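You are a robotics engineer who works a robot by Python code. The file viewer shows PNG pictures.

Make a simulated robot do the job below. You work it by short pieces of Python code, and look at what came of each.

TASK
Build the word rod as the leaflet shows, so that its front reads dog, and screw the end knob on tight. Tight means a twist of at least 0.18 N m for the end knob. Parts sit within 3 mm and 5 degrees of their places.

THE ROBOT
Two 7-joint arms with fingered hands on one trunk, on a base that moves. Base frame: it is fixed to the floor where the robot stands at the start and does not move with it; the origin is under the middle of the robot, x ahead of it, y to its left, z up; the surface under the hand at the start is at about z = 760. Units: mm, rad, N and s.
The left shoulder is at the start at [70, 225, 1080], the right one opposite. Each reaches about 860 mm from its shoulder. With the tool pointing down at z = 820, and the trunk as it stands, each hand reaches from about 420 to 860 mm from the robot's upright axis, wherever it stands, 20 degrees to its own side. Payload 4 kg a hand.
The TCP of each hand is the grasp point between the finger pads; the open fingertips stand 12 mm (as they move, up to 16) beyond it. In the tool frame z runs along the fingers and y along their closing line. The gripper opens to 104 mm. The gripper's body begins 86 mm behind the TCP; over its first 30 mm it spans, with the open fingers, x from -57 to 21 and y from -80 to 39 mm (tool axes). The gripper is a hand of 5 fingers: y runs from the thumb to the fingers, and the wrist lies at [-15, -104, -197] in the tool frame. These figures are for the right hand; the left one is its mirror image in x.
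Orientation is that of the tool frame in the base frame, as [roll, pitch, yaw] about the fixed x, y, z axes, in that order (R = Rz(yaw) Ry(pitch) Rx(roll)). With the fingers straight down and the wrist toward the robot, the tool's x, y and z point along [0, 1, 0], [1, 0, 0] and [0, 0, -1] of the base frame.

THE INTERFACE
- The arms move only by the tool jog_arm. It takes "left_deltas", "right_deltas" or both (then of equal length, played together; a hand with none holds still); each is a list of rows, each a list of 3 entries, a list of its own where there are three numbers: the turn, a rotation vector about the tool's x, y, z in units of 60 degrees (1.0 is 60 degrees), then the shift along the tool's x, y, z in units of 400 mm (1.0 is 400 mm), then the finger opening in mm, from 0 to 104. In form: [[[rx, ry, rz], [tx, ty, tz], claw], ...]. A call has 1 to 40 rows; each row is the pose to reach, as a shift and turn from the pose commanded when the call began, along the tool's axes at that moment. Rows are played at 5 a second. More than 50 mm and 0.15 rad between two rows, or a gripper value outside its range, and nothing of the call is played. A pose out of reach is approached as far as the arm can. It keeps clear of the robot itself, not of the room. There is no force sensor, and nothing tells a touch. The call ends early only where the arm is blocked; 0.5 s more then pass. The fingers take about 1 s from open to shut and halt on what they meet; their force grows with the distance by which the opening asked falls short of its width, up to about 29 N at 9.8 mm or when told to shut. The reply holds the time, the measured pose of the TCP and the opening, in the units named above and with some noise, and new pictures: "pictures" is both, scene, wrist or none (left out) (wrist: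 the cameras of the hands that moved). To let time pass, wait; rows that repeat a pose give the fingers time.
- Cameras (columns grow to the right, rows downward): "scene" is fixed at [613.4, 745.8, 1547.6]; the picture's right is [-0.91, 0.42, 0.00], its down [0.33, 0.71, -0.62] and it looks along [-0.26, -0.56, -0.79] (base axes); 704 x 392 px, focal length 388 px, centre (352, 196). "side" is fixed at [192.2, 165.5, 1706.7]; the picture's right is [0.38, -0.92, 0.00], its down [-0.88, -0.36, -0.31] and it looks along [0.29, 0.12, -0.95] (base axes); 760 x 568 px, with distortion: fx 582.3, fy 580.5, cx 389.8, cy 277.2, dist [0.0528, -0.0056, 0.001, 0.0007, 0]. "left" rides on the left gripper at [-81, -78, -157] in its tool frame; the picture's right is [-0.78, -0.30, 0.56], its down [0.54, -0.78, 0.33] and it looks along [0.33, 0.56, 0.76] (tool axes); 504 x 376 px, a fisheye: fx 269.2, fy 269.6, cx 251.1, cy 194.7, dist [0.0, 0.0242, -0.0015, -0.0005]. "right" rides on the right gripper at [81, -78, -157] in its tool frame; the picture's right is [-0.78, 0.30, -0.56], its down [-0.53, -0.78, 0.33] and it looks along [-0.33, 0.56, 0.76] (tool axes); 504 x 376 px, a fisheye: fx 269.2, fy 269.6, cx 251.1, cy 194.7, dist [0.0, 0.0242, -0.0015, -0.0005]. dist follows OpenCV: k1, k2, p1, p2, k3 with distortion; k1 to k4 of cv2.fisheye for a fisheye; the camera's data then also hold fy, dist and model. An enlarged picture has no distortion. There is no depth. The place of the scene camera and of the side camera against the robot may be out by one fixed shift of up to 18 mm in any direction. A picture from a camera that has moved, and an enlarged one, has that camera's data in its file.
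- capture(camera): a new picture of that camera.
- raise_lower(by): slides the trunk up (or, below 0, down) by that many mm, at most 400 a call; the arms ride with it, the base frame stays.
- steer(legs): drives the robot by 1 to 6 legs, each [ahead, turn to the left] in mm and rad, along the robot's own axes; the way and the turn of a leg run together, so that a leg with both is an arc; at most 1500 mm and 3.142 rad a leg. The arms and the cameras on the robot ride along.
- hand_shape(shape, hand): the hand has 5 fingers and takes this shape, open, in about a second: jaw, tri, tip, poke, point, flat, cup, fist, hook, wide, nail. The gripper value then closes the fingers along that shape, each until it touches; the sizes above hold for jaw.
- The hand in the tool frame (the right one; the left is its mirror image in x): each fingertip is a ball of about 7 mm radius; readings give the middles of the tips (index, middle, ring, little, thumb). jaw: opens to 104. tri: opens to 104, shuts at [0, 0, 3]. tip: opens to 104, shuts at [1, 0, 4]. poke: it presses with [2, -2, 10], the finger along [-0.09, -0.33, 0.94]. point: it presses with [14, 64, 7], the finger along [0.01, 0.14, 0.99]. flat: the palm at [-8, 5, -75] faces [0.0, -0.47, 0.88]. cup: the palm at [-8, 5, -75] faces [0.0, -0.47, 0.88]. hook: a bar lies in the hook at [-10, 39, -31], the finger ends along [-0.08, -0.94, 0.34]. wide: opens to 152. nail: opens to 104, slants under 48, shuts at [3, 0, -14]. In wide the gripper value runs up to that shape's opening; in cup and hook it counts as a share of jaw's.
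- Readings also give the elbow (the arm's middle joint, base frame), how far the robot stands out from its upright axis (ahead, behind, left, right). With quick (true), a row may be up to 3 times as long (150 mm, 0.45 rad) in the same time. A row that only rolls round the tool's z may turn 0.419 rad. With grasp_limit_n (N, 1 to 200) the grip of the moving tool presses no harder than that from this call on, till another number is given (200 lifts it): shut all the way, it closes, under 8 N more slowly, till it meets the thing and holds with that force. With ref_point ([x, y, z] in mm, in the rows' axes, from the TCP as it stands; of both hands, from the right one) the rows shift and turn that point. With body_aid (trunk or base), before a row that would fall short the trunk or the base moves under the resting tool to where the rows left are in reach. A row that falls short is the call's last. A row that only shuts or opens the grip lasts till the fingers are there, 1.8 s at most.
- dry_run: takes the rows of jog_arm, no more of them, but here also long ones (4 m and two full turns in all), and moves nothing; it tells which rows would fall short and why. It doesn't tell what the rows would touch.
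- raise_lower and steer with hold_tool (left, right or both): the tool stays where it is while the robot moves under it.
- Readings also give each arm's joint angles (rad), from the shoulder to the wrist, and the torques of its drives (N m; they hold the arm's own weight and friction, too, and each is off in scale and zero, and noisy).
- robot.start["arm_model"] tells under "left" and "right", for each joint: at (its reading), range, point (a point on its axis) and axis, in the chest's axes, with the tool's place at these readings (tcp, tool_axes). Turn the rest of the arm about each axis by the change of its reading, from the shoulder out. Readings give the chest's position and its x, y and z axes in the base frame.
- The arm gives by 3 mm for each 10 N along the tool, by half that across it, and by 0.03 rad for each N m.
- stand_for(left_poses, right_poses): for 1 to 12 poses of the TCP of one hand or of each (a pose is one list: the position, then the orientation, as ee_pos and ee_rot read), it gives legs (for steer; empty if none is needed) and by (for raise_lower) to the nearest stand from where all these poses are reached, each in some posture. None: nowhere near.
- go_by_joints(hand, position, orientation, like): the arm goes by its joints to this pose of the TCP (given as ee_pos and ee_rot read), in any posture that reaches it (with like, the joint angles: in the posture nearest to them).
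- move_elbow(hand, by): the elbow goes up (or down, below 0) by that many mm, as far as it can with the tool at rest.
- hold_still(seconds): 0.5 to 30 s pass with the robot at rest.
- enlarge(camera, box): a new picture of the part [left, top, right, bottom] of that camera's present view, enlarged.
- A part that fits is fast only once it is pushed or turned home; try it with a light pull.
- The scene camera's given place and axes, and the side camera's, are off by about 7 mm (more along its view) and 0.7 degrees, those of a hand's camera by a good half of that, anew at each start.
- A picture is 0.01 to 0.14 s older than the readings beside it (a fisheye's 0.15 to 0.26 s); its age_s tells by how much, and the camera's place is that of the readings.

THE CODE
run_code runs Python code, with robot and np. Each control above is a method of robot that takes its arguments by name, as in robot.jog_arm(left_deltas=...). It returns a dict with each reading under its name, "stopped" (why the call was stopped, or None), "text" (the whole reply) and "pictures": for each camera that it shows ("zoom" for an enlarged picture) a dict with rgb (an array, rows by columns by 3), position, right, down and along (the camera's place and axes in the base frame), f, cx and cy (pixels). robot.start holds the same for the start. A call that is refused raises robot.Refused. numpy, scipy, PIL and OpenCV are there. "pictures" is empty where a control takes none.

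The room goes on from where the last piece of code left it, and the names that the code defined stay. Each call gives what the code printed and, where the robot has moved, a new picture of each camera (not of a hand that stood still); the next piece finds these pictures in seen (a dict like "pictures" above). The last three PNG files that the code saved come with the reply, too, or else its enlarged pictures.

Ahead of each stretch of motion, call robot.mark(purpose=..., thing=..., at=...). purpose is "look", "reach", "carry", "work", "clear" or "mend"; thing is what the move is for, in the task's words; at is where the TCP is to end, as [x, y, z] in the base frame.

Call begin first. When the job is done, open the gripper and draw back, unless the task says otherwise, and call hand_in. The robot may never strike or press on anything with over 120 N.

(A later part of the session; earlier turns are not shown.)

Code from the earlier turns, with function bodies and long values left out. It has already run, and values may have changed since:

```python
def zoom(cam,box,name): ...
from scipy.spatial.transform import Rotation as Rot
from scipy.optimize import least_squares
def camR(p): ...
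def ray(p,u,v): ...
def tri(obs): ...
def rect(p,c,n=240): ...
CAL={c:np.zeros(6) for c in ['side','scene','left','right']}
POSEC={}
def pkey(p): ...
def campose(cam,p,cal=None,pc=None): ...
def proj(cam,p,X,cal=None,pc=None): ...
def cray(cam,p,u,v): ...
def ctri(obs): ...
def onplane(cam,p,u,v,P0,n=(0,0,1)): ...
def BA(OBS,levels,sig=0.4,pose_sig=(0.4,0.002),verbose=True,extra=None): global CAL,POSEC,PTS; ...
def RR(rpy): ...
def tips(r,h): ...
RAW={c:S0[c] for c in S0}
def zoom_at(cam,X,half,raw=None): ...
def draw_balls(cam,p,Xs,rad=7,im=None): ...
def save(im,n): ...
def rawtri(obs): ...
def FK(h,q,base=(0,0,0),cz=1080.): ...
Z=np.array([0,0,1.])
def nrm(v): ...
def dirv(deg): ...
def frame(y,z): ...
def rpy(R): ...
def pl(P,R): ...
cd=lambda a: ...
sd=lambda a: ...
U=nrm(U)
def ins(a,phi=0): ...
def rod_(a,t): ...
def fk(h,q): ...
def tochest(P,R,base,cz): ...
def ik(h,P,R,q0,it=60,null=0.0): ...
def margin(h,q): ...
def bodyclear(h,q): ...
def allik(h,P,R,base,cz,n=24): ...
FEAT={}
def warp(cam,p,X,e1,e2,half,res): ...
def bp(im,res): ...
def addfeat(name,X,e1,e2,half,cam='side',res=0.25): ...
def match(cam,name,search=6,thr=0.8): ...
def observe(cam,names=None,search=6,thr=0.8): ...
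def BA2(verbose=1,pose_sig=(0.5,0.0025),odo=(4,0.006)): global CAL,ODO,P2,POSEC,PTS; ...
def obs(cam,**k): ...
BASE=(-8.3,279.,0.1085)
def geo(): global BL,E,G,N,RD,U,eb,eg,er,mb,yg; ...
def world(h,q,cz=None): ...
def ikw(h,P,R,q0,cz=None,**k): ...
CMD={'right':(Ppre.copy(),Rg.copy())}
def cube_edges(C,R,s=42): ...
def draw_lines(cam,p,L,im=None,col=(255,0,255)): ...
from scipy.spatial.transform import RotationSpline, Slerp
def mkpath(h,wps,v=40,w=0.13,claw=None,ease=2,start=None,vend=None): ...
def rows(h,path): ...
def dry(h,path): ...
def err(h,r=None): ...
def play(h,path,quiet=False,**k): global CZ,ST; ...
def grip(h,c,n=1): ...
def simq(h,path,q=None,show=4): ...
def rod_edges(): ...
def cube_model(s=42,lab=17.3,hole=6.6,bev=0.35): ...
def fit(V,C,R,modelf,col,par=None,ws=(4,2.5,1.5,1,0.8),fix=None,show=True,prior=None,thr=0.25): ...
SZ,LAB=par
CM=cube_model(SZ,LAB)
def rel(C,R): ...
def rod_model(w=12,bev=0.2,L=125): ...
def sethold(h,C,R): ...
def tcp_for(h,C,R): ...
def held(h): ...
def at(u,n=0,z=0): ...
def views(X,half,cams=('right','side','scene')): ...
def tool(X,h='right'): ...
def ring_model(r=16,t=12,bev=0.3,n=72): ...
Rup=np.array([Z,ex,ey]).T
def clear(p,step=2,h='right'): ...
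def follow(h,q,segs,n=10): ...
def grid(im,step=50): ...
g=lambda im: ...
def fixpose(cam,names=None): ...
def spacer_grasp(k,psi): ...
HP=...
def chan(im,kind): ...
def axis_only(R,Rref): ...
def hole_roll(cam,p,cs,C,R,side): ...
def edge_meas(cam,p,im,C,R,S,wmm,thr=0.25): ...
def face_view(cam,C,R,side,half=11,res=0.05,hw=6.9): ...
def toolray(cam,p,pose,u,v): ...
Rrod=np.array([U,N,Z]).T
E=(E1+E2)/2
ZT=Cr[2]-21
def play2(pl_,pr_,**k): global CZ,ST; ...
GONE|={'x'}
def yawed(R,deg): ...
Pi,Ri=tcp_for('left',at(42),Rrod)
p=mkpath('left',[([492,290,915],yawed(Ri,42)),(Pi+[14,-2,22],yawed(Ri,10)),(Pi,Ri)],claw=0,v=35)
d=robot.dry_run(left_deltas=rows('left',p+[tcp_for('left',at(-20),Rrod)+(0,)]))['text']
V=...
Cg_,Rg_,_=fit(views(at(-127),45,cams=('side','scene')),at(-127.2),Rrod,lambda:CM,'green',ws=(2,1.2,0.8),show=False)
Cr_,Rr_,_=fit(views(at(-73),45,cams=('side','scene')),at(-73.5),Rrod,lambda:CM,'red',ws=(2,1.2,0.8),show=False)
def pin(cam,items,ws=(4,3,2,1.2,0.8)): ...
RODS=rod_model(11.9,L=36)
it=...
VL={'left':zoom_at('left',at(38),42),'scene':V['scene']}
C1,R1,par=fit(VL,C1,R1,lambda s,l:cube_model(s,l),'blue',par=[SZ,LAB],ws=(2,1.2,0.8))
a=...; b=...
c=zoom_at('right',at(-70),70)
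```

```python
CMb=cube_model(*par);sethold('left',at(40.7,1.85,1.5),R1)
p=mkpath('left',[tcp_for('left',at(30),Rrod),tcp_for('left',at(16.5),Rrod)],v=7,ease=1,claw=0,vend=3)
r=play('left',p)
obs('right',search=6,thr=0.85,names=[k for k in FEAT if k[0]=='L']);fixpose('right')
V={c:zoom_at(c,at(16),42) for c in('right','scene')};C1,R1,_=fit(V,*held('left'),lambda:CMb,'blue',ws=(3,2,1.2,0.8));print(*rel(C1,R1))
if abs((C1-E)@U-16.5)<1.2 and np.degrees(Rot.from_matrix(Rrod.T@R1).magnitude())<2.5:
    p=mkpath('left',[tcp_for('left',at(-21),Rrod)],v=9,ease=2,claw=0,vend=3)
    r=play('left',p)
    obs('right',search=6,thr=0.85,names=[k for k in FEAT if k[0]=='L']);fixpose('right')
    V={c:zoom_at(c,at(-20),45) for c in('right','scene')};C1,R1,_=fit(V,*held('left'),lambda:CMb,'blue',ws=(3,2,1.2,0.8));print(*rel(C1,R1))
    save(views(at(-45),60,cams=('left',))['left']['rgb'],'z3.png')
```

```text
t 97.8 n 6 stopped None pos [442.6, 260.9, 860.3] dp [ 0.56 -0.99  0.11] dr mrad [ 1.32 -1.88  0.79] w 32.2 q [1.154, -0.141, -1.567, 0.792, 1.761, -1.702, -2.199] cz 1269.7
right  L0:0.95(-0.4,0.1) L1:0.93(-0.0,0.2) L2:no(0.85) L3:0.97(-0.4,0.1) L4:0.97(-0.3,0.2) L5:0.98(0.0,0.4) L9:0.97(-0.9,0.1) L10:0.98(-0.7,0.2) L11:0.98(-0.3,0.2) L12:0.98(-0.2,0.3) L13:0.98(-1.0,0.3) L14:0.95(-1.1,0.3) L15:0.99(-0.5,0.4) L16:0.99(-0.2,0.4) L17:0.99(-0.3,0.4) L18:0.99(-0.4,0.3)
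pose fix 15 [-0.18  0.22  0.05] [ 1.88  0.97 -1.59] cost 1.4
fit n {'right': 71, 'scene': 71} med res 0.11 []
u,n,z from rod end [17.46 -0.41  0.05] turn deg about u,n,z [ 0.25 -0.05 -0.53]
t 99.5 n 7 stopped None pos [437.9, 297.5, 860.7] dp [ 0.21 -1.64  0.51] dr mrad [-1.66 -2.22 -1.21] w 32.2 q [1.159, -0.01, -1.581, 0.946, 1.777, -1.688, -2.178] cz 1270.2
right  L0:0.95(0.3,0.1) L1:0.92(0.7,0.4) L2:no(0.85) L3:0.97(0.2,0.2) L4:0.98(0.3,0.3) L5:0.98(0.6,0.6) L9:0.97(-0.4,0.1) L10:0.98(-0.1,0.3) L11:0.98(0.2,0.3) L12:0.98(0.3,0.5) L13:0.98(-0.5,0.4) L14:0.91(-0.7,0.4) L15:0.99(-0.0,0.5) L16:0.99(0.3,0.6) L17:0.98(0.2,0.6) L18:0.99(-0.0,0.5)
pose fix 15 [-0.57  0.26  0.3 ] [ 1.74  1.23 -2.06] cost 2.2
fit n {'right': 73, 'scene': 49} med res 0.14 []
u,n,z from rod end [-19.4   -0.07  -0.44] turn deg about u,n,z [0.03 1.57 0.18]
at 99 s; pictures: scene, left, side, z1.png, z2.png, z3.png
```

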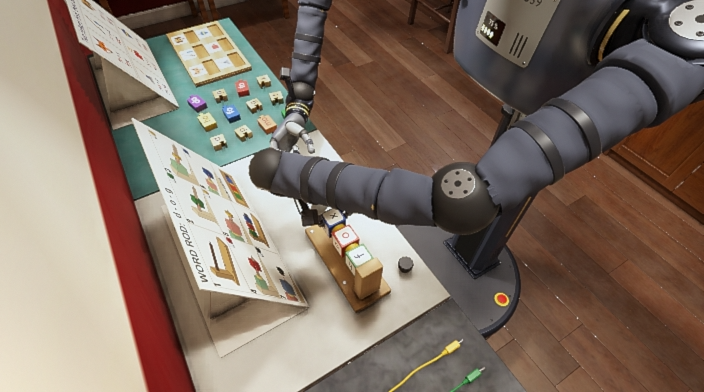

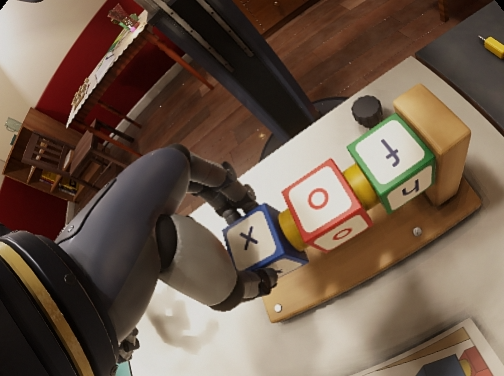

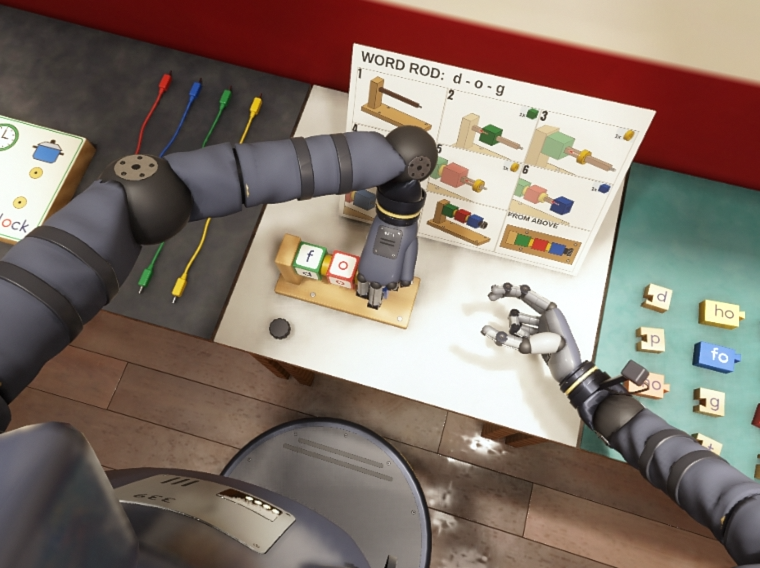

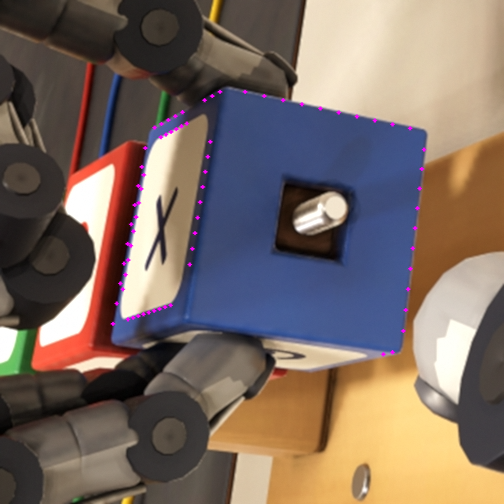

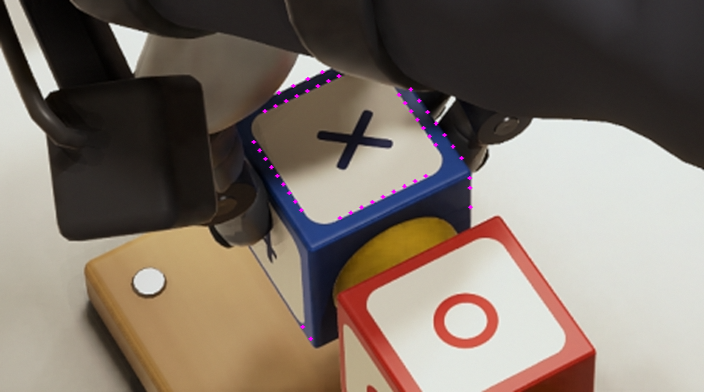

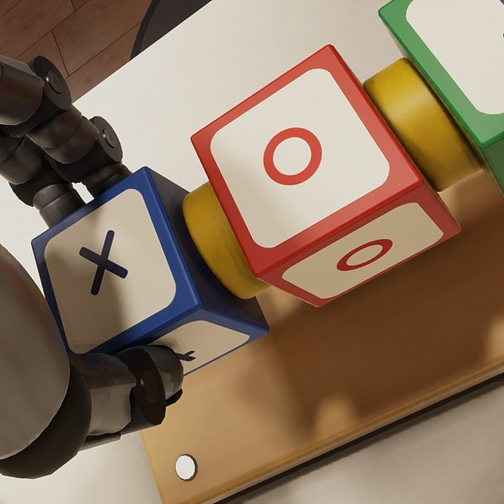

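```python
Kc=PTS['knob'].copy();print(Kc)
VK={c:zoom_at(c,Kc-12*Z,28) for c in('right','scene','side')}
def knob_model(rh=16.6,th=14,rb=11,tb=10,bev=1.0,n=60):
    """x along the axis toward the head's top; origin at the hub's end face"""
    S=[];I=np.eye(3)
    for a in np.linspace(0,2*np.pi,n,endpoint=False):
        e=np.array([0,np.cos(a),np.sin(a)]);tg=np.cross(I[0],e)
        S.append((e*(rh-bev/2)+I[0]*(tb+th-bev/2),tg,nrm(e+I[0]),'rim',I[0],e))
        S.append((e*(rh-bev/2)+I[0]*(tb+bev/2),tg,nrm(e-I[0]),'rim',-I[0],e))
        S.append((e*(rb-0.2)+I[0]*0.2,tg,nrm(e-I[0]),'rim',-I[0],e))
        for k in(0.2,0.4,0.6,0.8): S.append((e*rh+I[0]*(tb+k*th),I[0],e,'cyl',e,None))
        for k in(0.15,0.35,0.55,0.75): S.append((e*rb+I[0]*(k*tb),I[0],e,'cyl',e,None))
    return S
_chan3=chan
def chan(im,kind):
    if kind=='knob':
        f=im.astype(np.float32).max(2);return np.clip((150-f)/70,0,1)
    return _chan3(im,kind)
Ck,Rk,kp=fit(VK,np.array([Kc[0],Kc[1],ZT]),Rup,lambda *a:knob_model(*a),'knob',par=[16.6,14,11,10],ws=(3,2,1.2,0.8),prior=(0.3,300));print(Ck,Rk[:,0],ZT)
```

```text
[322.21 422.64 785.67]
fit n {'right': 78, 'scene': 46, 'side': 82} med res 0.19 [16.98 13.4  13.92 11.64]
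[322.18 422.85 760.65] [ 0. -0.  1.] 760.429273130205
at 99 s; pictures: z1.png, z2.png, z3.png
```

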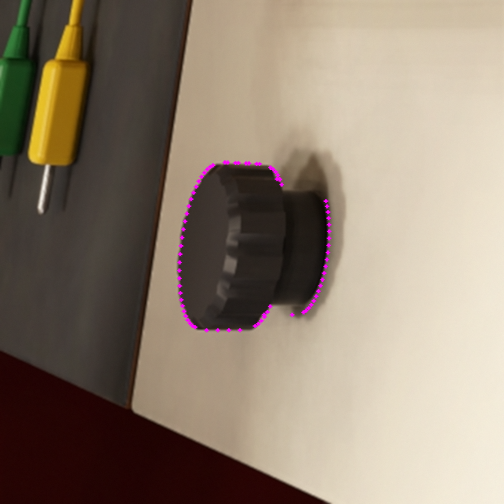

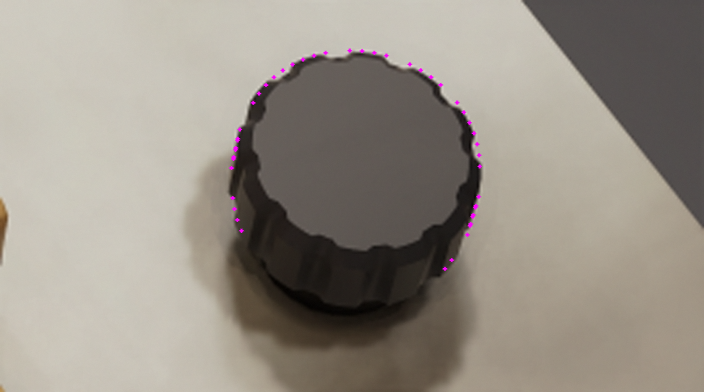

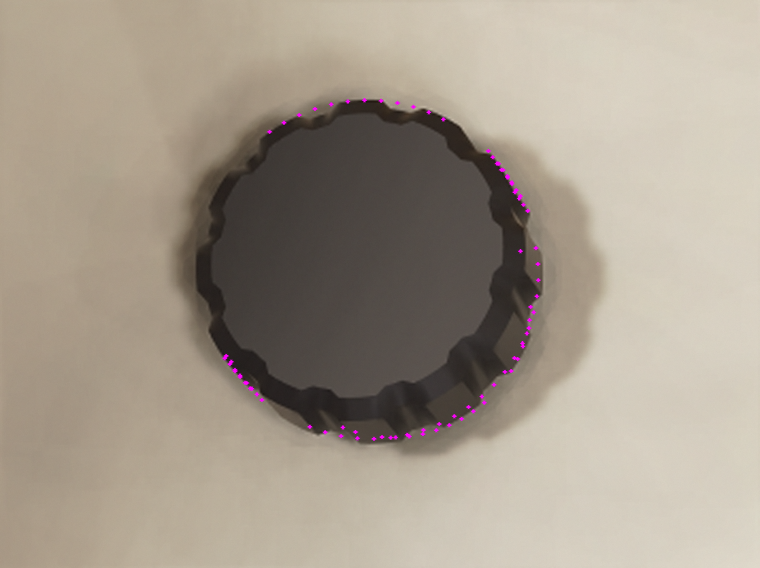

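```python
KP=[17,13.6,11.5,11.4];KM=knob_model(*KP)
P0,R0=CMD['left']
pL=mkpath('left',[(P0+42*Z,R0,62),([445,430,975],yawed(R0,45),62),([400,660,1030],yawed(R0,105),62)],v=42,w=0.14)
qL=simq('left',pL);clear(pL,h='left',step=3)
P0r,R0r=CMD['right']
best=None
for psi in(25,40,55):
    Rkg=frame(dirv(psi),-Z);Pkg=np.array([Ck[0],Ck[1],782.2])-Rkg@[0,-0.8,0];mid=Slerp([0,1],Rot.from_matrix([R0r,Rkg]))
    pR=mkpath('right',[([365,260,885],mid(0.55).as_matrix(),56),(Pkg+[0,-18,55],mid(0.95).as_matrix(),56),(Pkg+24*Z,Rkg,54),(Pkg,Rkg,52)],v=38,w=0.13,vend=4)
    print('psi',psi);q=simq('right',pR,show=5)
    Rk0=ins(90,-100);mid2=Slerp([0,1],Rot.from_matrix([Rkg,Rk0]))
    pp=mkpath('right',[(Pkg+35*Z,Rkg),([355,290,850],mid2(0.4).as_matrix()),(at(62,-18,6),mid2(0.9).as_matrix()),(at(44),Rk0)],start=(Pkg,Rkg),claw=0,v=34)
    q=simq('right',pp,q=q,show=5)
    q=simq('right',[(at(30),ins(90,f),0) for f in list(np.linspace(-100,55,12))+list(np.linspace(55,-100,12))],q=q,show=3)
    print(robot.dry_run(right_deltas=rows('right',pR[::2]+pp[::2]+[(at(30),ins(90,f),0) for f in list(np.linspace(-100,55,8))+list(np.linspace(55,-100,8))]))['text'][:200])
```

```text
214. 1108.] err 0.000
10 [337. 336. 871.] [ 0.24  0.49 -1.05  2.2   0.11 -1.22  1.12] elb [180. -68. 982.] err 0.000
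15 [323. 423. 790.] [ 0.32  0.11 -1.32  1.75 -0.21 -1.39  1.04] elb [196.  58. 959.] err 0.000
16 [323. 423. 782.] [ 0.32  0.11 -1.32  1.73 -0.22 -1.36  1.05] elb [195.  58. 958.] err 0.000
worst margin 0.28
0 [323. 423. 793.] [ 0.32  0.11 -1.32  1.76 -0.21 -1.39  1.04] elb [196.  59. 959.] err 0.000
5 [345. 318. 847.] [ 0.19  0.64 -1.06  2.14  0.07 -0.87  1.15] elb [ 167. -112. 1002.] err 0.000
10 [396. 235. 853.] [ 0.24  0.95 -1.11  1.8   0.43  0.21  1.35] elb [ 171. -187. 1071.] err 0.000
15 [448. 237. 848.] [ 0.37  0.71 -1.25  1.27  0.47  0.84  1.67] elb [ 206. -127. 1028.] err 0.000
worst margin 0.37
0 [446. 251. 848.] [ 0.36  0.69 -1.24  1.28  0.47  0.81  1.65] elb [ 207. -120. 1023.] err 0.000
3 [446. 251. 848.] [ 0.6   0.87 -1.51  1.59  0.63  0.3   2.21] elb [ 241. -161. 1083.] err 0.000
6 [446. 251. 848.] [ 1.43  0.63 -2.55  1.61  0.95  0.44  3.  ] elb [ 372.  -93. 1215.] err 0.000
7 [446. 251. 848.] [ 1.58  0.48 -2.57  1.61  1.    0.59  3.  ] elb [ 397.  -48. 1255.] err 0.568
8 [446. 251. 848.] [ 1.66  0.41 -2.57  1.64  0.99  0.72  3.  ] elb [ 404.  -24. 1281.] err 0.990
9 [446. 251. 848.] [ 1.7   0.36 -2.57  1.64  0.98  0.86  3.  ] elb [ 407.   -9. 1294.] err 1.329
10 [446. 251. 848.] [ 1.7   0.33 -2.57  1.61  0.96  1.    3.  ] elb [ 409.    1. 1294.] err 1.612
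11 [446. 251. 848.] [ 1.67  0.31 -2.57  1.56  0.96  1.15  3.  ] elb [ 411.    8. 1284.] err 1.851
12 [446. 251. 848.] [ 1.67  0.31 -2.57  1.56  0.96  1.15  3.  ] elb [ 411.    8. 1284.] err 1.851
13 [446. 251. 848.] [ 1.7   0.33 -2.57  1.61  0.96  1.    3.  ] elb [ 409.    1. 1294.] err 1.612
14 [446. 251. 848.] [ 1.7   0.36 -2.57  1.64  0.98  0.86  3.  ] elb [ 407.   -9. 1294.] err 1.329
15 [446. 251. 848.] [ 1.66  0.41 -2.57  1.64  0.99  0.72  3.  ] elb [ 404.  -24. 1281.] err 0.990
16 [446. 251. 848.] [ 1.58  0.48 -2.57  1.61  1.    0.59  3.  ] elb [ 397.  -48. 1255.] err 0.568
18 [446. 251. 848.] [ 1.24  0.77 -2.3   1.64  1.03  0.34  2.58] elb [ 338. -129. 1178.] err 0.000
21 [446. 251. 848.] [ 0.72  0.83 -1.75  1.52  1.02  0.58  1.71] elb [ 264. -148. 1089.] err 0.000
23 [446. 251. 848.] [ 0.6   0.71 -1.66  1.28  0.86  0.94  1.44] elb [ 254. -120. 1053.] err 0.000
worst margin 0.00
right hand would fall short: row 22, 23, 24, 25, 26, 27, 28, 29 (row 22: joint 3, 7 at its end (1 is at the shoulder); short by 1.0 mm and 0.052 rad; another posture of the arm reaches the last pose; 
psi 40
0 [446. 125. 879.] [ 0.83  1.09 -1.88  1.52  0.78  0.78  1.96] elb [ 238. -205. 1151.] err 0.000
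5 [391. 204. 885.] [ 0.74  1.15 -1.61  1.95  0.76  0.1   1.4 ] elb [ 220. -217. 1156.] err 0.000
10 [344. 315. 877.] [ 0.5   0.74 -1.26  2.19  0.33 -0.88  1.2 ] elb [ 236. -131. 1048.] err 0.000
15 [323. 423. 804.] [ 0.57  0.21 -1.51  1.82  0.05 -1.28  1.02] elb [268.  35. 996.] err 0.000
17 [323. 423. 782.] [ 0.55  0.2  -1.52  1.76  0.02 -1.22  1.03] elb [261.  34. 991.] err 0.000
worst margin 0.32
0 [323. 423. 793.] [ 0.55  0.2  -1.51  1.79  0.03 -1.25  1.02] elb [263.  34. 993.] err 0.000
5 [345. 318. 848.] [ 0.44  0.75 -1.29  2.1   0.17 -0.68  1.16] elb [ 220. -134. 1041.] err 0.000
10 [397. 235. 853.] [ 0.36  0.96 -1.24  1.74  0.38  0.31  1.39] elb [ 191. -187. 1081.] err 0.000
15 [448. 237. 848.] [ 0.38  0.71 -1.26  1.27  0.49  0.84  1.65] elb [ 209. -127. 1029.] err 0.000
worst margin 0.41
0 [446. 251. 848.] [ 0.37  0.69 -1.26  1.28  0.49  0.82  1.64] elb [ 209. -121. 1024.] err 0.000
3 [446. 251. 848.] [ 0.61  0.87 -1.52  1.59  0.65  0.3   2.2 ] elb [ 242. -161. 1084.] err 0.000
6 [446. 251. 848.] [ 1.43  0.63 -2.55  1.61  0.95  0.43  3.  ] elb [ 372.  -93. 1215.] err 0.000
7 [446. 251. 848.] [ 1.58  0.48 -2.57  1.61  1.    0.59  3.  ] elb [ 397.  -48. 1255.] err 0.568
8 [446. 251. 848.] [ 1.66  0.41 -2.57  1.64  0.99  0.72  3.  ] elb [ 404.  -24. 1281.] err 0.990
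9 [446. 251. 848.] [ 1.7   0.36 -2.57  1.64  0.98  0.86  3.  ] elb [ 407.   -9. 1294.] err 1.329
10 [446. 251. 848.] [ 1.7   0.33 -2.57  1.61  0.96  1.    3.  ] elb [ 409.    1. 1294.] err 1.612
11 [446. 251. 848.] [ 1.67  0.31 -2.57  1.56  0.96  1.15  3.  ] elb [ 411.    8. 1284.] err 1.851
12 [446. 251. 848.] [ 1.67  0.31 -2.57  1.56  0.96  1.15  3.  ] elb [ 411.    8. 1284.] err 1.851
13 [446. 251. 848.] [ 1.7   0.33 -2.57  1.61  0.96  1.    3.  ] elb [ 409.    1. 1294.] err 1.612
14 [446. 251. 848.] [ 1.7   0.36 -2.57  1.64  0.98  0.86  3.  ] elb [ 407.   -9. 1294.] err 1.329
15 [446. 251. 848.] [ 1.66  0.41 -2.57  1.64  0.99  0.72  3.  ] elb [ 404.  -24. 1281.] err 0.990
16 [446. 251. 848.] [ 1.58  0.48 -2.57  1.61  1.    0.59  3.  ] elb [ 397.  -48. 1255.] err 0.568
18 [446. 251. 848.] [ 1.24  0.77 -2.3   1.64  1.03  0.34  2.58] elb [ 338. -129. 1178.] err 0.000
21 [446. 251. 848.] [ 0.72  0.83 -1.75  1.52  1.02  0.58  1.71] elb [ 264. -148. 1089.] err 0.000
23 [446. 251. 848.] [ 0.6   0.71 -1.66  1.28  0.86  0.94  1.44] elb [ 254. -120. 1053.] err 0.000
worst margin 0.00
every row is in reach
right fingertips at the last pose, as now bent (base frame): [[477.0, 258.0, 862.0], [479.0, 259.0, 846.0], [450.0, 196.0, 822.0], [451.0, 190.0, 810.0], [413.0, 250.0, 842.0]]
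psi 55
0 [446. 124. 879.] [ 0.83  1.08 -1.88  1.52  0.78  0.79  1.97] elb [ 238. -205. 1150.] err 0.000
5 [395. 197. 885.] [ 0.9   1.13 -1.8   1.86  0.58  0.27  1.61] elb [ 238. -212. 1167.] err 0.000
10 [350. 298. 881.] [ 0.9   0.88 -1.68  2.13  0.39 -0.49  1.34] elb [ 287. -157. 1128.] err 0.000
15 [323. 417. 824.] [ 0.94  0.27 -1.8   1.9   0.29 -1.05  1.11] elb [ 349.   21. 1075.] err 0.000
18 [323. 424. 782.] [ 0.86  0.23 -1.81  1.77  0.22 -1.    1.07] elb [ 333.   33. 1053.] err 0.000
worst margin 0.38
0 [323. 424. 793.] [ 0.86  0.24 -1.79  1.79  0.24 -1.02  1.06] elb [ 335.   32. 1055.] err 0.000
5 [343. 325. 847.] [ 0.75  0.76 -1.61  2.05  0.22 -0.52  1.18] elb [ 279. -131. 1085.] err 0.000
10 [388. 243. 853.] [ 0.48  0.97 -1.37  1.75  0.31  0.31  1.39] elb [ 211. -185. 1091.] err 0.000
15 [444. 230. 850.] [ 0.4   0.75 -1.31  1.31  0.51  0.83  1.62] elb [ 212. -137. 1039.] err 0.000
16 [448. 237. 848.] [ 0.4   0.72 -1.3   1.27  0.53  0.85  1.63] elb [ 213. -128. 1032.] err 0.000
worst margin 0.46
0 [446. 251. 848.] [ 0.39  0.7  -1.3   1.28  0.53  0.83  1.61] elb [ 213. -122. 1027.] err 0.000
3 [446. 251. 848.] [ 0.62  0.87 -1.54  1.59  0.69  0.31  2.17] elb [ 244. -161. 1086.] err 0.000
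6 [446. 251. 848.] [ 1.43  0.63 -2.55  1.61  0.95  0.43  3.  ] elb [ 372.  -93. 1215.] err 0.000
7 [446. 251. 848.] [ 1.58  0.48 -2.57  1.61  1.    0.59  3.  ] elb [ 397.  -48. 1255.] err 0.568
8 [446. 251. 848.] [ 1.66  0.41 -2.57  1.64  0.99  0.72  3.  ] elb [ 404.  -24. 1281.] err 0.990
9 [446. 251. 848.] [ 1.7   0.36 -2.57  1.64  0.98  0.86  3.  ] elb [ 407.   -9. 1294.] err 1.329
10 [446. 251. 848.] [ 1.7   0.33 -2.57  1.61  0.96  1.    3.  ] elb [ 409.    1. 1294.] err 1.612
11 [446. 251. 848.] [ 1.67  0.31 -2.57  1.56  0.96  1.15  3.  ] elb [ 411.    8. 1284.] err 1.851
12 [446. 251. 848.] [ 1.67  0.31 -2.57  1.56  0.96  1.15  3.  ] elb [ 411.    8. 1284.] err 1.851
13 [446. 251. 848.] [ 1.7   0.33 -2.57  1.61  0.96  1.    3.  ] elb [ 409.    1. 1294.] err 1.612
14 [446. 251. 848.] [ 1.7   0.36 -2.57  1.64  0.98  0.86  3.  ] elb [ 407.   -9. 1294.] err 1.329
15 [446. 251. 848.] [ 1.66  0.41 -2.57  1.64  0.99  0.72  3.  ] elb [ 404.  -24. 1281.] err 0.990
16 [446. 251. 848.] [ 1.58  0.48 -2.57  1.61  1.    0.59  3.  ] elb [ 397.  -48. 1255.] err 0.568
18 [446. 251. 848.] [ 1.24  0.77 -2.3   1.64  1.03  0.34  2.58] elb [ 338. -129. 1178.] err 0.000
21 [446. 251. 848.] [ 0.72  0.83 -1.75  1.52  1.02  0.58  1.71] elb [ 264. -148. 1089.] err 0.000
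23 [446. 251. 848.] [ 0.6   0.71 -1.66  1.28  0.86  0.94  1.44] elb [ 254. -120. 1053.] err 0.000
worst margin 0.00
every row is in reach
right fingertips at the last pose, as now bent (base frame): [[477.0, 258.0, 862.0], [479.0, 259.0, 846.0], [450.0, 196.0, 822.0], [451.0, 190.0, 810.0], [413.0, 250.0, 842.0]]
at 99 s; pictures: scene, side
```

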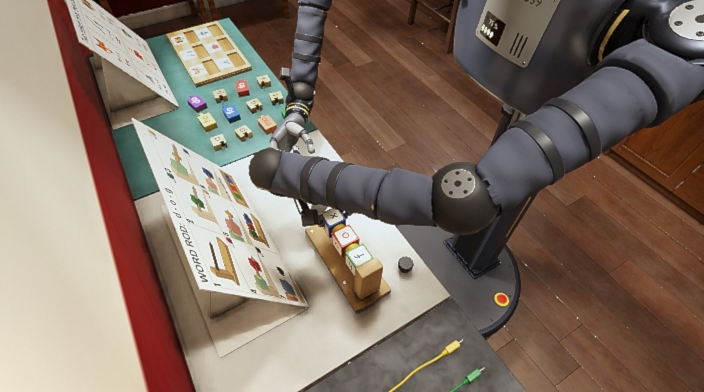

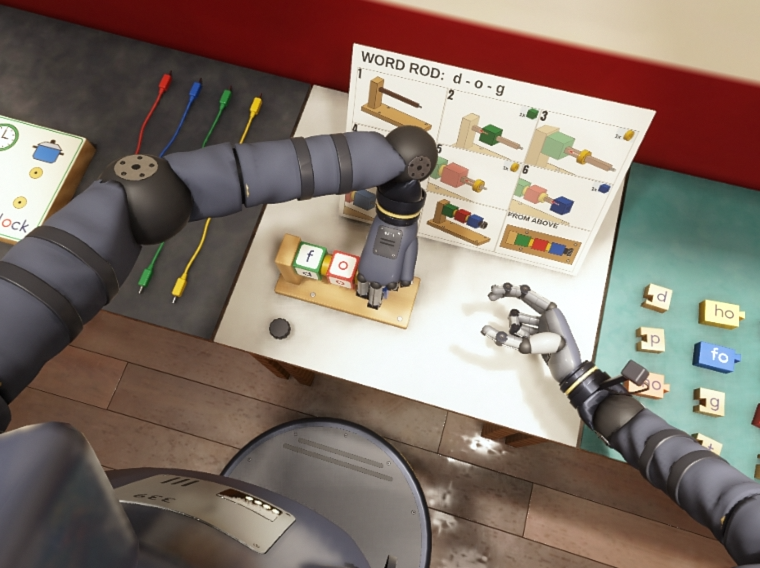

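```python
F0,F1=-100,55
def stroke(q,cz,n=14,f0=F0,f1=F1):
    tot=np.zeros(7);worst=9;el=[];q0=q.copy();mx=0
    for f in list(np.linspace(f0,f1,n))[1:]+list(np.linspace(f1,f0,n))[1:]:
        qn,e=ikw('right',at(30),ins(90,f),q,cz=cz,it=25)
        if e>1e-3: return None
        tot+=np.abs(qn-q);mx=max(mx,np.abs(qn-q).max());q=qn;worst=min(worst,margin('right',q).min());el.append(world('right',q,cz)[2][3])
        if f==f1: qe=q.copy()
    return tot.sum(),worst,mx,qe,np.min(el,0)[2],np.abs(q-q0).max()
for cz in(1270,1170):
    o=allik('right',at(30),ins(90,F0),BASE,cz,n=70);res=[]
    for m_,q,el in o:
        s=stroke(q,cz)
        if s and m_>0.1: res.append((s[0],m_,q,s))
    res.sort(key=lambda x:x[0]);print(cz)
    for x in res[:8]: print('  travel %.1f start margin %.2f'%x[:2],x[2],'-> ',x[3][3],'worst %.2f step %.2f elbow z %.0f drift %.2f'%(x[3][1],x[3][2],x[3][4],x[3][5]))
```

```text
1270
  travel 15.7 start margin 0.35 [-0.07  0.07  0.07  1.28  1.96 -1.11 -0.59] ->  [ 0.49  0.35 -0.5   1.02  1.67 -1.81  2.31] worst 0.19 step 0.36 elbow z 941 drift 0.06
  travel 16.2 start margin 0.42 [-0.07  0.1   0.02  1.28  2.01 -1.08 -0.61] ->  [ 0.52  0.4  -0.63  1.02  1.77 -1.75  2.3 ] worst 0.26 step 0.37 elbow z 942 drift 0.06
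  travel 16.9 start margin 0.52 [-0.07  0.15 -0.05  1.28  2.09 -1.03 -0.64] ->  [ 0.59  0.46 -0.82  1.02  1.93 -1.66  2.27] worst 0.35 step 0.39 elbow z 944 drift 0.05
  travel 19.2 start margin 0.16 [ 0.02  0.45 -0.51  1.28  2.7  -0.81 -0.94] ->  [ 1.11  0.54 -1.99  1.02  2.86 -1.32  1.91] worst 0.00 step 0.30 elbow z 957 drift 0.23
1170
at 99 s; pictures: none, as the robot has not moved
```

```python
Rkg=frame(dirv(45),-Z);Pkg=np.array([Ck[0],Ck[1],782.2])-Rkg@[0,-0.8,0];mid=Slerp([0,1],Rot.from_matrix([R0r,Rkg]))
pR=mkpath('right',[([365,260,885],mid(0.55).as_matrix(),56),(Pkg+[0,-18,55],mid(0.95).as_matrix(),56),(Pkg+24*Z,Rkg,54),(Pkg,Rkg,52)],v=38,w=0.13,vend=4)
q=simq('right',pR,show=20);clear(pR,step=3)
pL=mkpath('left',[(P0+42*Z,R0,62),([445,430,975],yawed(R0,45),62),([400,660,1030],yawed(R0,105),62)],v=42,w=0.14)
simq('left',pL,show=4);clear(pL,h='left',step=4)
pR2=[(P0r,R0r,52)]*4+pR
n=max(len(pL),len(pR2));print(len(pL),len(pR2))
d=robot.dry_run(left_deltas=rows('left',pL+[pL[-1]]*(n-len(pL))),right_deltas=rows('right',pR2+[pR2[-1]]*(n-len(pR2))))['text'];print(d[:300])
qa,_=ikw('right',Pkg+[0,-5,40],Rkg,q)
for tgt,f in((at(58,-12,22),-90),(at(50,-5,12),-95)):
    qb,e=ikw('right',tgt,ins(90,f),[-0.07,0.1,0.02,1.28,2.0,-1.08,-0.6]);print(qa,qb,e)
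    for s in np.linspace(0,1,9):
        P,R,pts=world('right',qa+(qb-qa)*s);X=P+HP@R.T;print('  ',P.round(),(Rrod.T@(P-E)).round(),R[:,2],'elbow',pts[3].round(),'low',X[:,2].min().round(),'wrist',pts[5].round())
```

```text
0 [446. 125. 879.] [ 0.83  1.08 -1.88  1.52  0.78  0.78  1.96] elb [ 238. -205. 1150.] err 0.000
17 [323. 423. 782.] [ 0.64  0.22 -1.61  1.77  0.09 -1.15  1.04] elb [ 286.   31. 1009.] err 0.000
worst margin 0.34
[446. 125. 879.] lowest 4 [470.  46. 816.] cam [413. -36. 980.] wrist [368. -84. 895.]
[413. 167. 883.] lowest 3 [428. 125. 842.] cam [ 381.   32. 1018.] wrist [358. -41. 943.]
[381. 224. 885.] lowest 3 [409. 175. 861.] cam [ 338.  126. 1046.] wrist [342.  33. 993.]
[353. 289. 882.] lowest 2 [389. 262. 877.] cam [ 290.  232. 1056.] wrist [ 316.  130. 1035.]
[328. 369. 858.] lowest 0 [367. 399. 865.] cam [ 236.  350. 1027.] wrist [ 279.  253. 1043.]
[323. 423. 805.] lowest 0 [358. 459. 810.] cam [210. 426. 962.] wrist [ 260.  339. 1002.]
[323. 423. 782.] lowest 0 [358. 459. 787.] cam [210. 426. 939.] wrist [260. 339. 979.]
0 [438. 299. 874.] [ 1.18 -0.   -1.58  0.97  1.8  -1.7  -2.16] elb [ 342.  523. 1145.] err 0.000
4 [442. 358. 952.] [ 1.27  0.31 -1.48  1.31  1.94 -1.62 -1.78] elb [ 333.  624. 1178.] err 0.000
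8 [444. 452. 983.] [ 1.27  0.69 -1.41  1.56  1.98 -1.42 -1.45] elb [ 271.  731. 1194.] err 0.000
12 [ 426.  565. 1014.] [ 1.24  1.1  -1.33  1.76  2.   -1.24 -1.17] elb [ 165.  811. 1221.] err 0.000
16 [ 400.  660. 1030.] [ 1.2   1.4  -1.29  1.83  2.03 -1.11 -1.04] elb [  73.  838. 1249.] err 0.000
worst margin 0.28
[438. 299. 874.] lowest 0 [388. 294. 879.] cam [ 506.  390. 1029.] wrist [ 543.  299. 1070.]
[442. 358. 952.] lowest 0 [398. 335. 957.] cam [ 474.  468. 1108.] wrist [ 541.  395. 1149.]
[444. 452. 983.] lowest 0 [418. 409. 988.] cam [ 416.  562. 1138.] wrist [ 511.  534. 1179.]
[ 426.  565. 1014.] lowest 0 [ 425.  515. 1019.] cam [ 345.  645. 1170.] wrist [ 441.  669. 1211.]
[ 400.  660. 1030.] lowest 0 [ 418.  613. 1035.] cam [ 294.  703. 1186.] wrist [ 373.  762. 1227.]
[ 400.  660. 1030.] lowest 0 [ 418.  613. 1035.] cam [ 294.  703. 1186.] wrist [ 373.  762. 1227.]
17 22
every row is in reach
left fingertips at the last pose, as now bent (base frame): [[401.0, 635.0, 1026.0], [418.0, 641.0, 1026.0], [421.0, 673.0, 1096.0], [431.0, 679.0, 1101.0], [391.0, 686.0, 1027.0]]
right fingertips at the last pose, as now bent (base frame): [[340.0, 453.0, 778.0], [351.0, 441.
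[ 0.69  0.24 -1.58  1.89  0.15 -1.26  1.02] [-0.16  0.21  0.    1.49  1.95 -0.97 -0.29] 1.8329846492657036e-06
   [323. 418. 822.] [-151. -103.  -26.] [-0.  0. -1.] elbow [ 297.   26. 1019.] low 827.0 wrist [ 259.  334. 1019.]
   [311. 424. 820.] [-158. -114.  -28.] [-0.22  0.03 -0.97] elbow [ 273.   24. 1000.] low 818.0 wrist [ 293.  333. 1024.]
   [304. 428. 826.] [-163. -121.  -22.] [-0.42  0.12 -0.9 ] elbow [247.  22. 984.] low 819.0 wrist [ 327.  320. 1020.]
   [305. 429. 838.] [-164. -120.  -10.] [-0.58  0.26 -0.77] elbow [219.  18. 971.] low 825.0 wrist [ 359.  293. 1007.]
   [317. 422. 853.] [-156. -108.    5.] [-0.66  0.43 -0.61] elbow [190.  14. 960.] low 830.0 wrist [385. 255. 985.]
   [342. 402. 868.] [-133.  -86.   20.] [-0.66  0.61 -0.44] elbow [159.   9. 952.] low 833.0 wrist [400. 205. 956.]
   [375. 364. 877.] [-91. -57.  29.] [-0.56  0.78 -0.26] elbow [127.   4. 948.] low 834.0 wrist [402. 147. 922.]
   [410. 304. 878.] [-28. -30.  30.] [-0.38  0.92 -0.11] elbow [ 95.  -2. 946.] low 828.0 wrist [388.  82. 887.]
   [438. 221. 870.] [ 58. -12.  22.] [-0.12  0.99 -0.  ] elbow [ 61.  -8. 948.] low 812.0 wrist [357.  13. 855.]
[ 0.69  0.24 -1.58  1.89  0.15 -1.26  1.02] [-0.12  0.16  0.02  1.39  1.98 -1.03 -0.45] 4.994547498580886e-05
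   [323. 418. 822.] [-151. -103.  -26.] [-0.  0. -1.] elbow [ 297.   26. 1019.] low 827.0 wrist [ 259.  334. 1019.]
   [315. 423. 819.] [-156. -110.  -29.] [-0.22  0.02 -0.98] elbow [ 274.   26. 1001.] low 817.0 wrist [ 296.  335. 1023.]
   [310. 427. 823.] [-161. -115.  -25.] [-0.42  0.09 -0.9 ] elbow [250.  26. 986.] low 816.0 wrist [ 333.  323. 1019.]
   [311. 429. 834.] [-163. -113.  -14.] [-0.58  0.22 -0.79] elbow [224.  25. 972.] low 822.0 wrist [ 368.  298. 1006.]
   [324. 424. 849.] [-156. -102.    1.] [-0.67  0.39 -0.63] elbow [196.  23. 961.] low 826.0 wrist [396. 260. 983.]
   [348. 406. 863.] [-136.  -80.   15.] [-0.67  0.58 -0.46] elbow [167.  20. 953.] low 829.0 wrist [412. 211. 951.]
   [381. 370. 871.] [-96. -51.  23.] [-0.58  0.76 -0.28] elbow [137.  17. 947.] low 830.0 wrist [414. 153. 914.]
   [416. 312. 871.] [-35. -23.  23.] [-0.39  0.91 -0.12] elbow [106.  13. 944.] low 822.0 wrist [399.  89. 874.]
   [444. 230. 860.] [50. -5. 12.] [-0.12  0.99  0.  ] elbow [ 74.   9. 944.] low 796.0 wrist [364.  22. 836.]
at 99 s; pictures: scene, side
```

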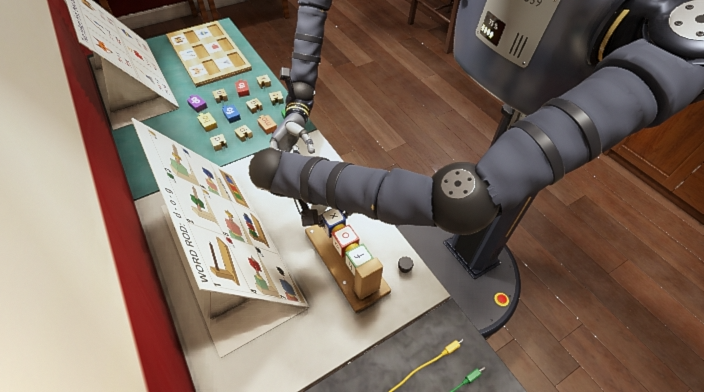

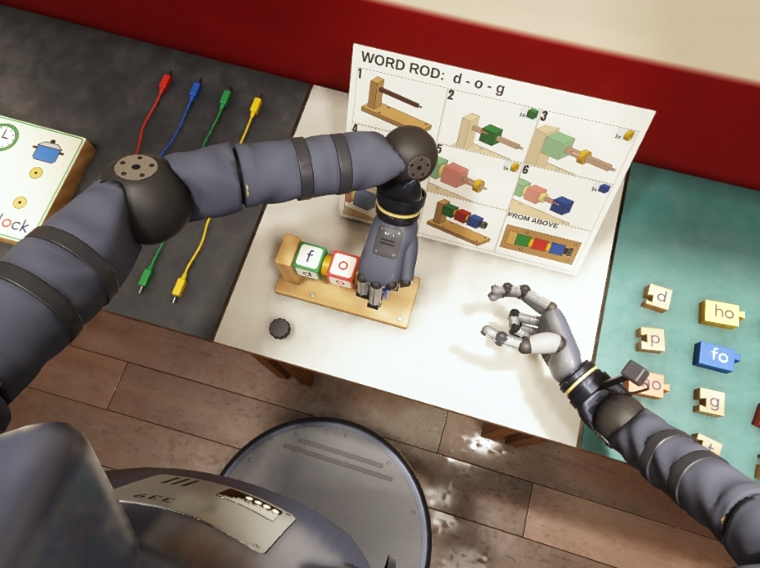

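```python
robot.mark(purpose='clear',thing='blue cube',at=[float(x) for x in pL[-1][0]])
play('left',grip('left',62))
robot.mark(purpose='reach',thing='end knob',at=[float(x) for x in Pkg])
pR2=[(P0r,R0r,52)]*2+pR
r=play2(pL,pR2)
V=views(Ck+14*Z,40,cams=('right','scene'))
a,b,_=fit(V,Ck,Rup,lambda:KM,'knob',ws=(2,1.2,0.8),prior=(0.3,300));print(a-Ck,tool(a))
save(zoom_at('side',at(-62),75)['rgb'],'z3.png')
```

```text
t 101.3 n 1 stopped None pos [437.5, 297.9, 861.2] dp [-0.19 -1.24  1.01] dr mrad [ 2.43 -2.77 -2.2 ] w 61.0 q [1.161, -0.01, -1.581, 0.948, 1.777, -1.689, -2.175] cz 1270.2
left t 105.9 n 20 stopped None pos [399.2, 660.7, 1029.9] dp [-0.8  0.7 -0.1] dr mrad [-0.58 -1.2   5.16] w 61.7 q [1.126, 1.401, -1.204, 1.829, 2.019, -1.124, -1.028] cz 1269.7
right t 105.9 n 20 stopped None pos [322.6, 423.2, 782.4] dp [-0.15 -0.22  0.2 ] dr mrad [ 1.83  0.99 -0.2 ] w 52.7 q [0.632, 0.222, -1.592, 1.766, 0.089, -1.159, 1.023] cz 1269.7
fit n {'right': 53, 'scene': 2} med res 0.12 []
[ 0.17  0.45 -0.23] [ 0.2  -0.36 21.78]
at 106 s; pictures: scene, right, left, side, z1.png, z2.png, z3.png
```

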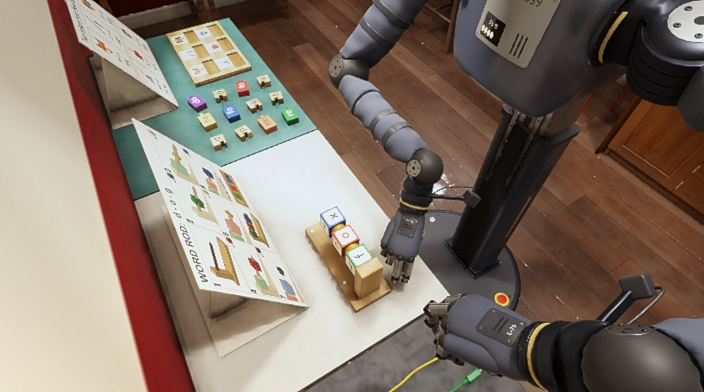

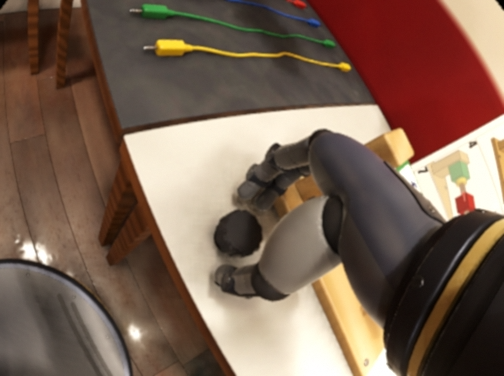

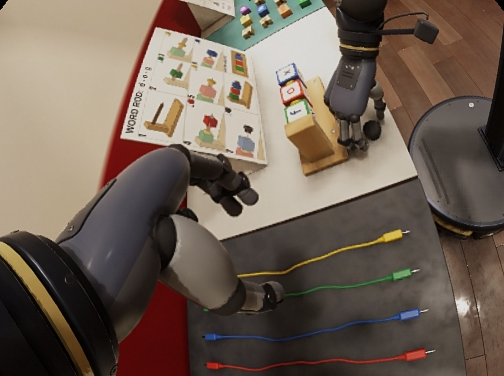

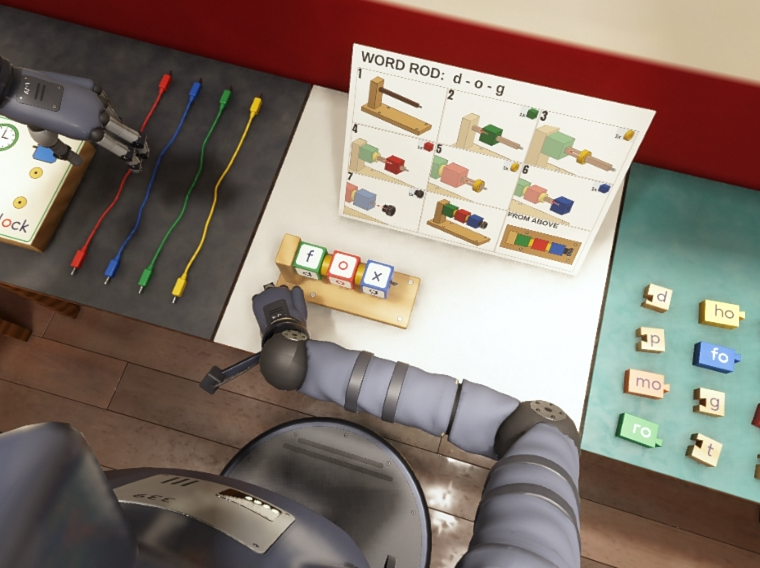

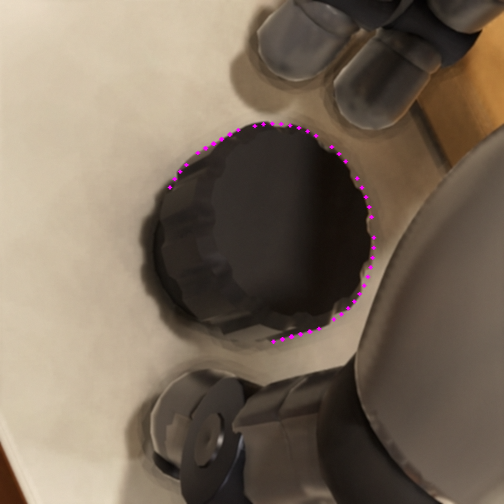

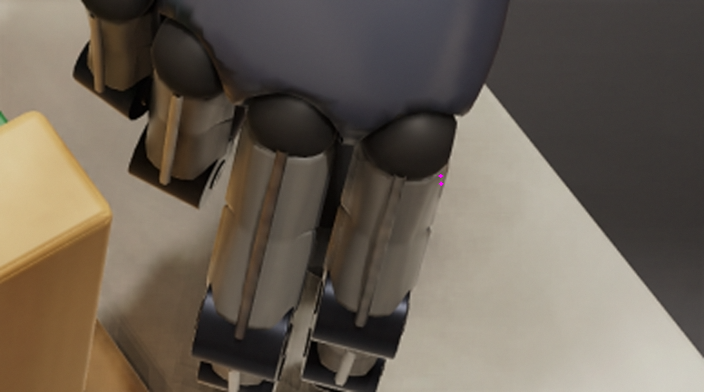

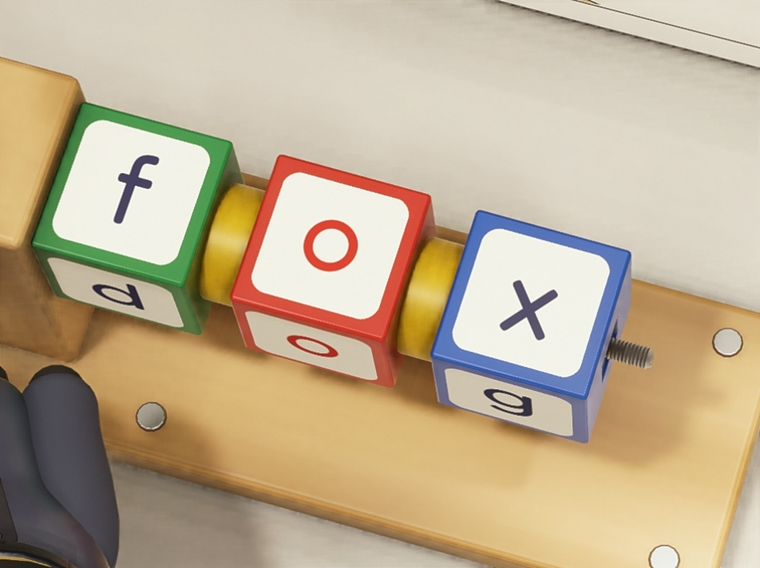

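```python
r=play('right',grip('right',0),grasp_limit_n=15);print(r['right_fingertips'])
save(views(Ck+14*Z,36,cams=('right',))['right']['rgb'],'z1.png')
q=np.array(r['right_joint angles'])
for Pm,sfrac in(([335,300,865],0.15),([345,250,865],0.25),([350,220,860],0.3)):
    Rk0=ins(90,-95);Rm=Slerp([0,1],Rot.from_matrix([Rkg,Rk0]))(sfrac).as_matrix()
    pp=mkpath('right',[(Pkg+30*Z,Rkg),(Pm,Rm)],claw=0,v=38);qa=q
    for P,R,c in pp: qa,_=ikw('right',P,R,qa,null=0.05)
    tgt=at(52,0,0);qb,e=ikw('right',tgt,Rk0,[-0.07,0.1,0.02,1.28,2.0,-1.08,-0.6]);print(Pm,qa,qb)
    for s in np.linspace(0,1,9):
        P,R,pts=world('right',qa+(qb-qa)*s);X=P+HP@R.T;print('  ',(Rrod.T@(P-E)).round(),'hub',(Rrod.T@(P+22*R[:,2]-E)).round(),'fing',(Rrod.T@(X[0]-E)).round(),'elbow',pts[3].round(),'low',X[:,2].min().round(),'wrist',pts[5].round())
```

```text
t 107.4 n 1 stopped None pos [322.4, 423.4, 782.8] dp [-0.35 -0.02  0.6 ] dr mrad [ 1.83  0.99 -0.2 ] w 24.3 q [0.632, 0.22, -1.592, 1.766, 0.089, -1.159, 1.023] cz 1269.7
[[8.9, 19.9, 4.5], [-9.1, 19.1, 4.1], [-25.3, -6.6, -56.5], [-36.2, -8.1, -62.8], [0.6, -21.5, 2.9]]
[335, 300, 865] [ 0.61  0.75 -1.42  2.22  0.25 -0.94  1.04] [-0.09  0.15  0.03  1.32  1.99 -1.05 -0.48]
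   [ -32. -105.   17.] hub [ -37. -106.   -4.] fing [-59. -63.  26.] elbow [ 256. -131. 1063.] low 874.0 wrist [ 283.  178. 1045.]
   [-41. -87.   6.] hub [-46. -91. -15.] fing [-67. -45.  11.] elbow [ 245. -113. 1040.] low 859.0 wrist [ 318.  189. 1039.]
   [-50. -74.   1.] hub [-56. -80. -19.] fing [-76. -31.   3.] elbow [ 231.  -95. 1018.] low 849.0 wrist [ 353.  191. 1031.]
   [-57. -62.   2.] hub [-66. -70. -17.] fing [-82. -19.   1.] elbow [213. -77. 999.] low 842.0 wrist [ 385.  182. 1017.]
   [-59. -50.   6.] hub [-71. -60.  -9.] fing [-84.  -6.   5.] elbow [192. -59. 981.] low 839.0 wrist [410. 162. 996.]
   [-53. -36.  13.] hub [-69. -46.   1.] fing [-75.   9.  13.] elbow [168. -41. 967.] low 834.0 wrist [426. 133. 965.]
   [-35. -21.  17.] hub [-53. -29.   9.] fing [-51.  27.  19.] elbow [142. -23. 955.] low 828.0 wrist [426.  97. 925.]
   [-0. -6. 15.] hub [-21. -11.  11.] fing [-8. 43. 19.] elbow [113.  -6. 947.] low 817.0 wrist [409.  58. 876.]
   [52. -0.  0.] hub [30. -0.  0.] fing [57. 50.  4.] elbow [ 83.  12. 943.] low 784.0 wrist [370.  21. 824.]
[345, 250, 865] [ 0.56  0.98 -1.37  2.21  0.31 -0.6   1.08] [-0.09  0.15  0.03  1.32  1.99 -1.05 -0.48]
   [  19. -101.   17.] hub [  11. -103.   -3.] fing [ -4. -57.  28.] elbow [ 222. -187. 1102.] low 870.0 wrist [ 297.  105. 1029.]
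   [ 10. -70.   7.] hub [  1. -72. -14.] fing [-12. -25.  15.] elbow [ 221. -166. 1073.] low 858.0 wrist [ 331.  120. 1021.]
   [  1. -46.   0.] hub [ -9. -50. -19.] fing [-20.  -1.   6.] elbow [ 214. -143. 1045.] low 847.0 wrist [ 363.  128. 1014.]
   [ -8. -30.  -2.] hub [-19. -35. -20.] fing [-27.  17.   1.] elbow [ 202. -119. 1019.] low 839.0 wrist [ 391.  127. 1003.]
   [-13. -18.  -1.] hub [-27. -25. -17.] fing [-31.  29.   0.] elbow [185. -94. 996.] low 833.0 wrist [414. 116. 985.]
   [-14. -10.   3.] hub [-30. -17. -10.] fing [-29.  38.   4.] elbow [164. -68. 976.] low 826.0 wrist [426.  97. 958.]
   [-5. -3.  7.] hub [-24.  -9.  -2.] fing [-17.  46.   9.] elbow [139. -42. 961.] low 819.0 wrist [426.  72. 921.]
   [16.  2.  8.] hub [-5. -2.  3.] fing [11. 52. 11.] elbow [112. -15. 949.] low 811.0 wrist [408.  45. 876.]
   [52. -0.  0.] hub [30. -0.  0.] fing [57. 50.  4.] elbow [ 83.  12. 943.] low 784.0 wrist [370.  21. 824.]
[350, 220, 860] [ 0.54  1.09 -1.37  2.16  0.36 -0.4   1.09] [-0.09  0.15  0.03  1.32  1.99 -1.05 -0.48]
   [ 49. -99.  12.] hub [  39. -101.   -8.] fing [ 28. -55.  23.] elbow [ 206. -209. 1125.] low 862.0 wrist [ 304.   65. 1014.]
   [ 39. -61.   2.] hub [ 29. -63. -17.] fing [ 20. -15.  12.] elbow [ 209. -187. 1092.] low 851.0 wrist [ 337.   83. 1007.]
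   [ 29. -32.  -4.] hub [ 18. -35. -24.] fing [12. 15.  4.] elbow [ 206. -163. 1060.] low 842.0 wrist [ 368.   95. 1000.]
   [ 19. -13.  -8.] hub [  7. -17. -26.] fing [ 4. 35. -3.] elbow [ 196. -137. 1030.] low 833.0 wrist [394.  99. 991.]
   [11. -2. -9.] hub [ -3.  -7. -25.] fing [-2. 47. -6.] elbow [ 181. -109. 1004.] low 826.0 wrist [415.  94. 975.]
   [ 7.  4. -6.] hub [-10.  -2. -19.] fing [-5. 53. -4.] elbow [162. -80. 982.] low 818.0 wrist [426.  80. 951.]
   [10.  6. -1.] hub [ -9.   1. -10.] fing [ 1. 56.  1.] elbow [138. -50. 963.] low 812.0 wrist [425.  60. 917.]
   [24.  6.  3.] hub [ 3.  2. -2.] fing [20. 56.  6.] elbow [112. -20. 951.] low 807.0 wrist [407.  39. 874.]
   [52. -0.  0.] hub [30. -0.  0.] fing [57. 50.  4.] elbow [ 83.  12. 943.] low 784.0 wrist [370.  21. 824.]
at 107 s; pictures: scene, right, side, z1.png
```

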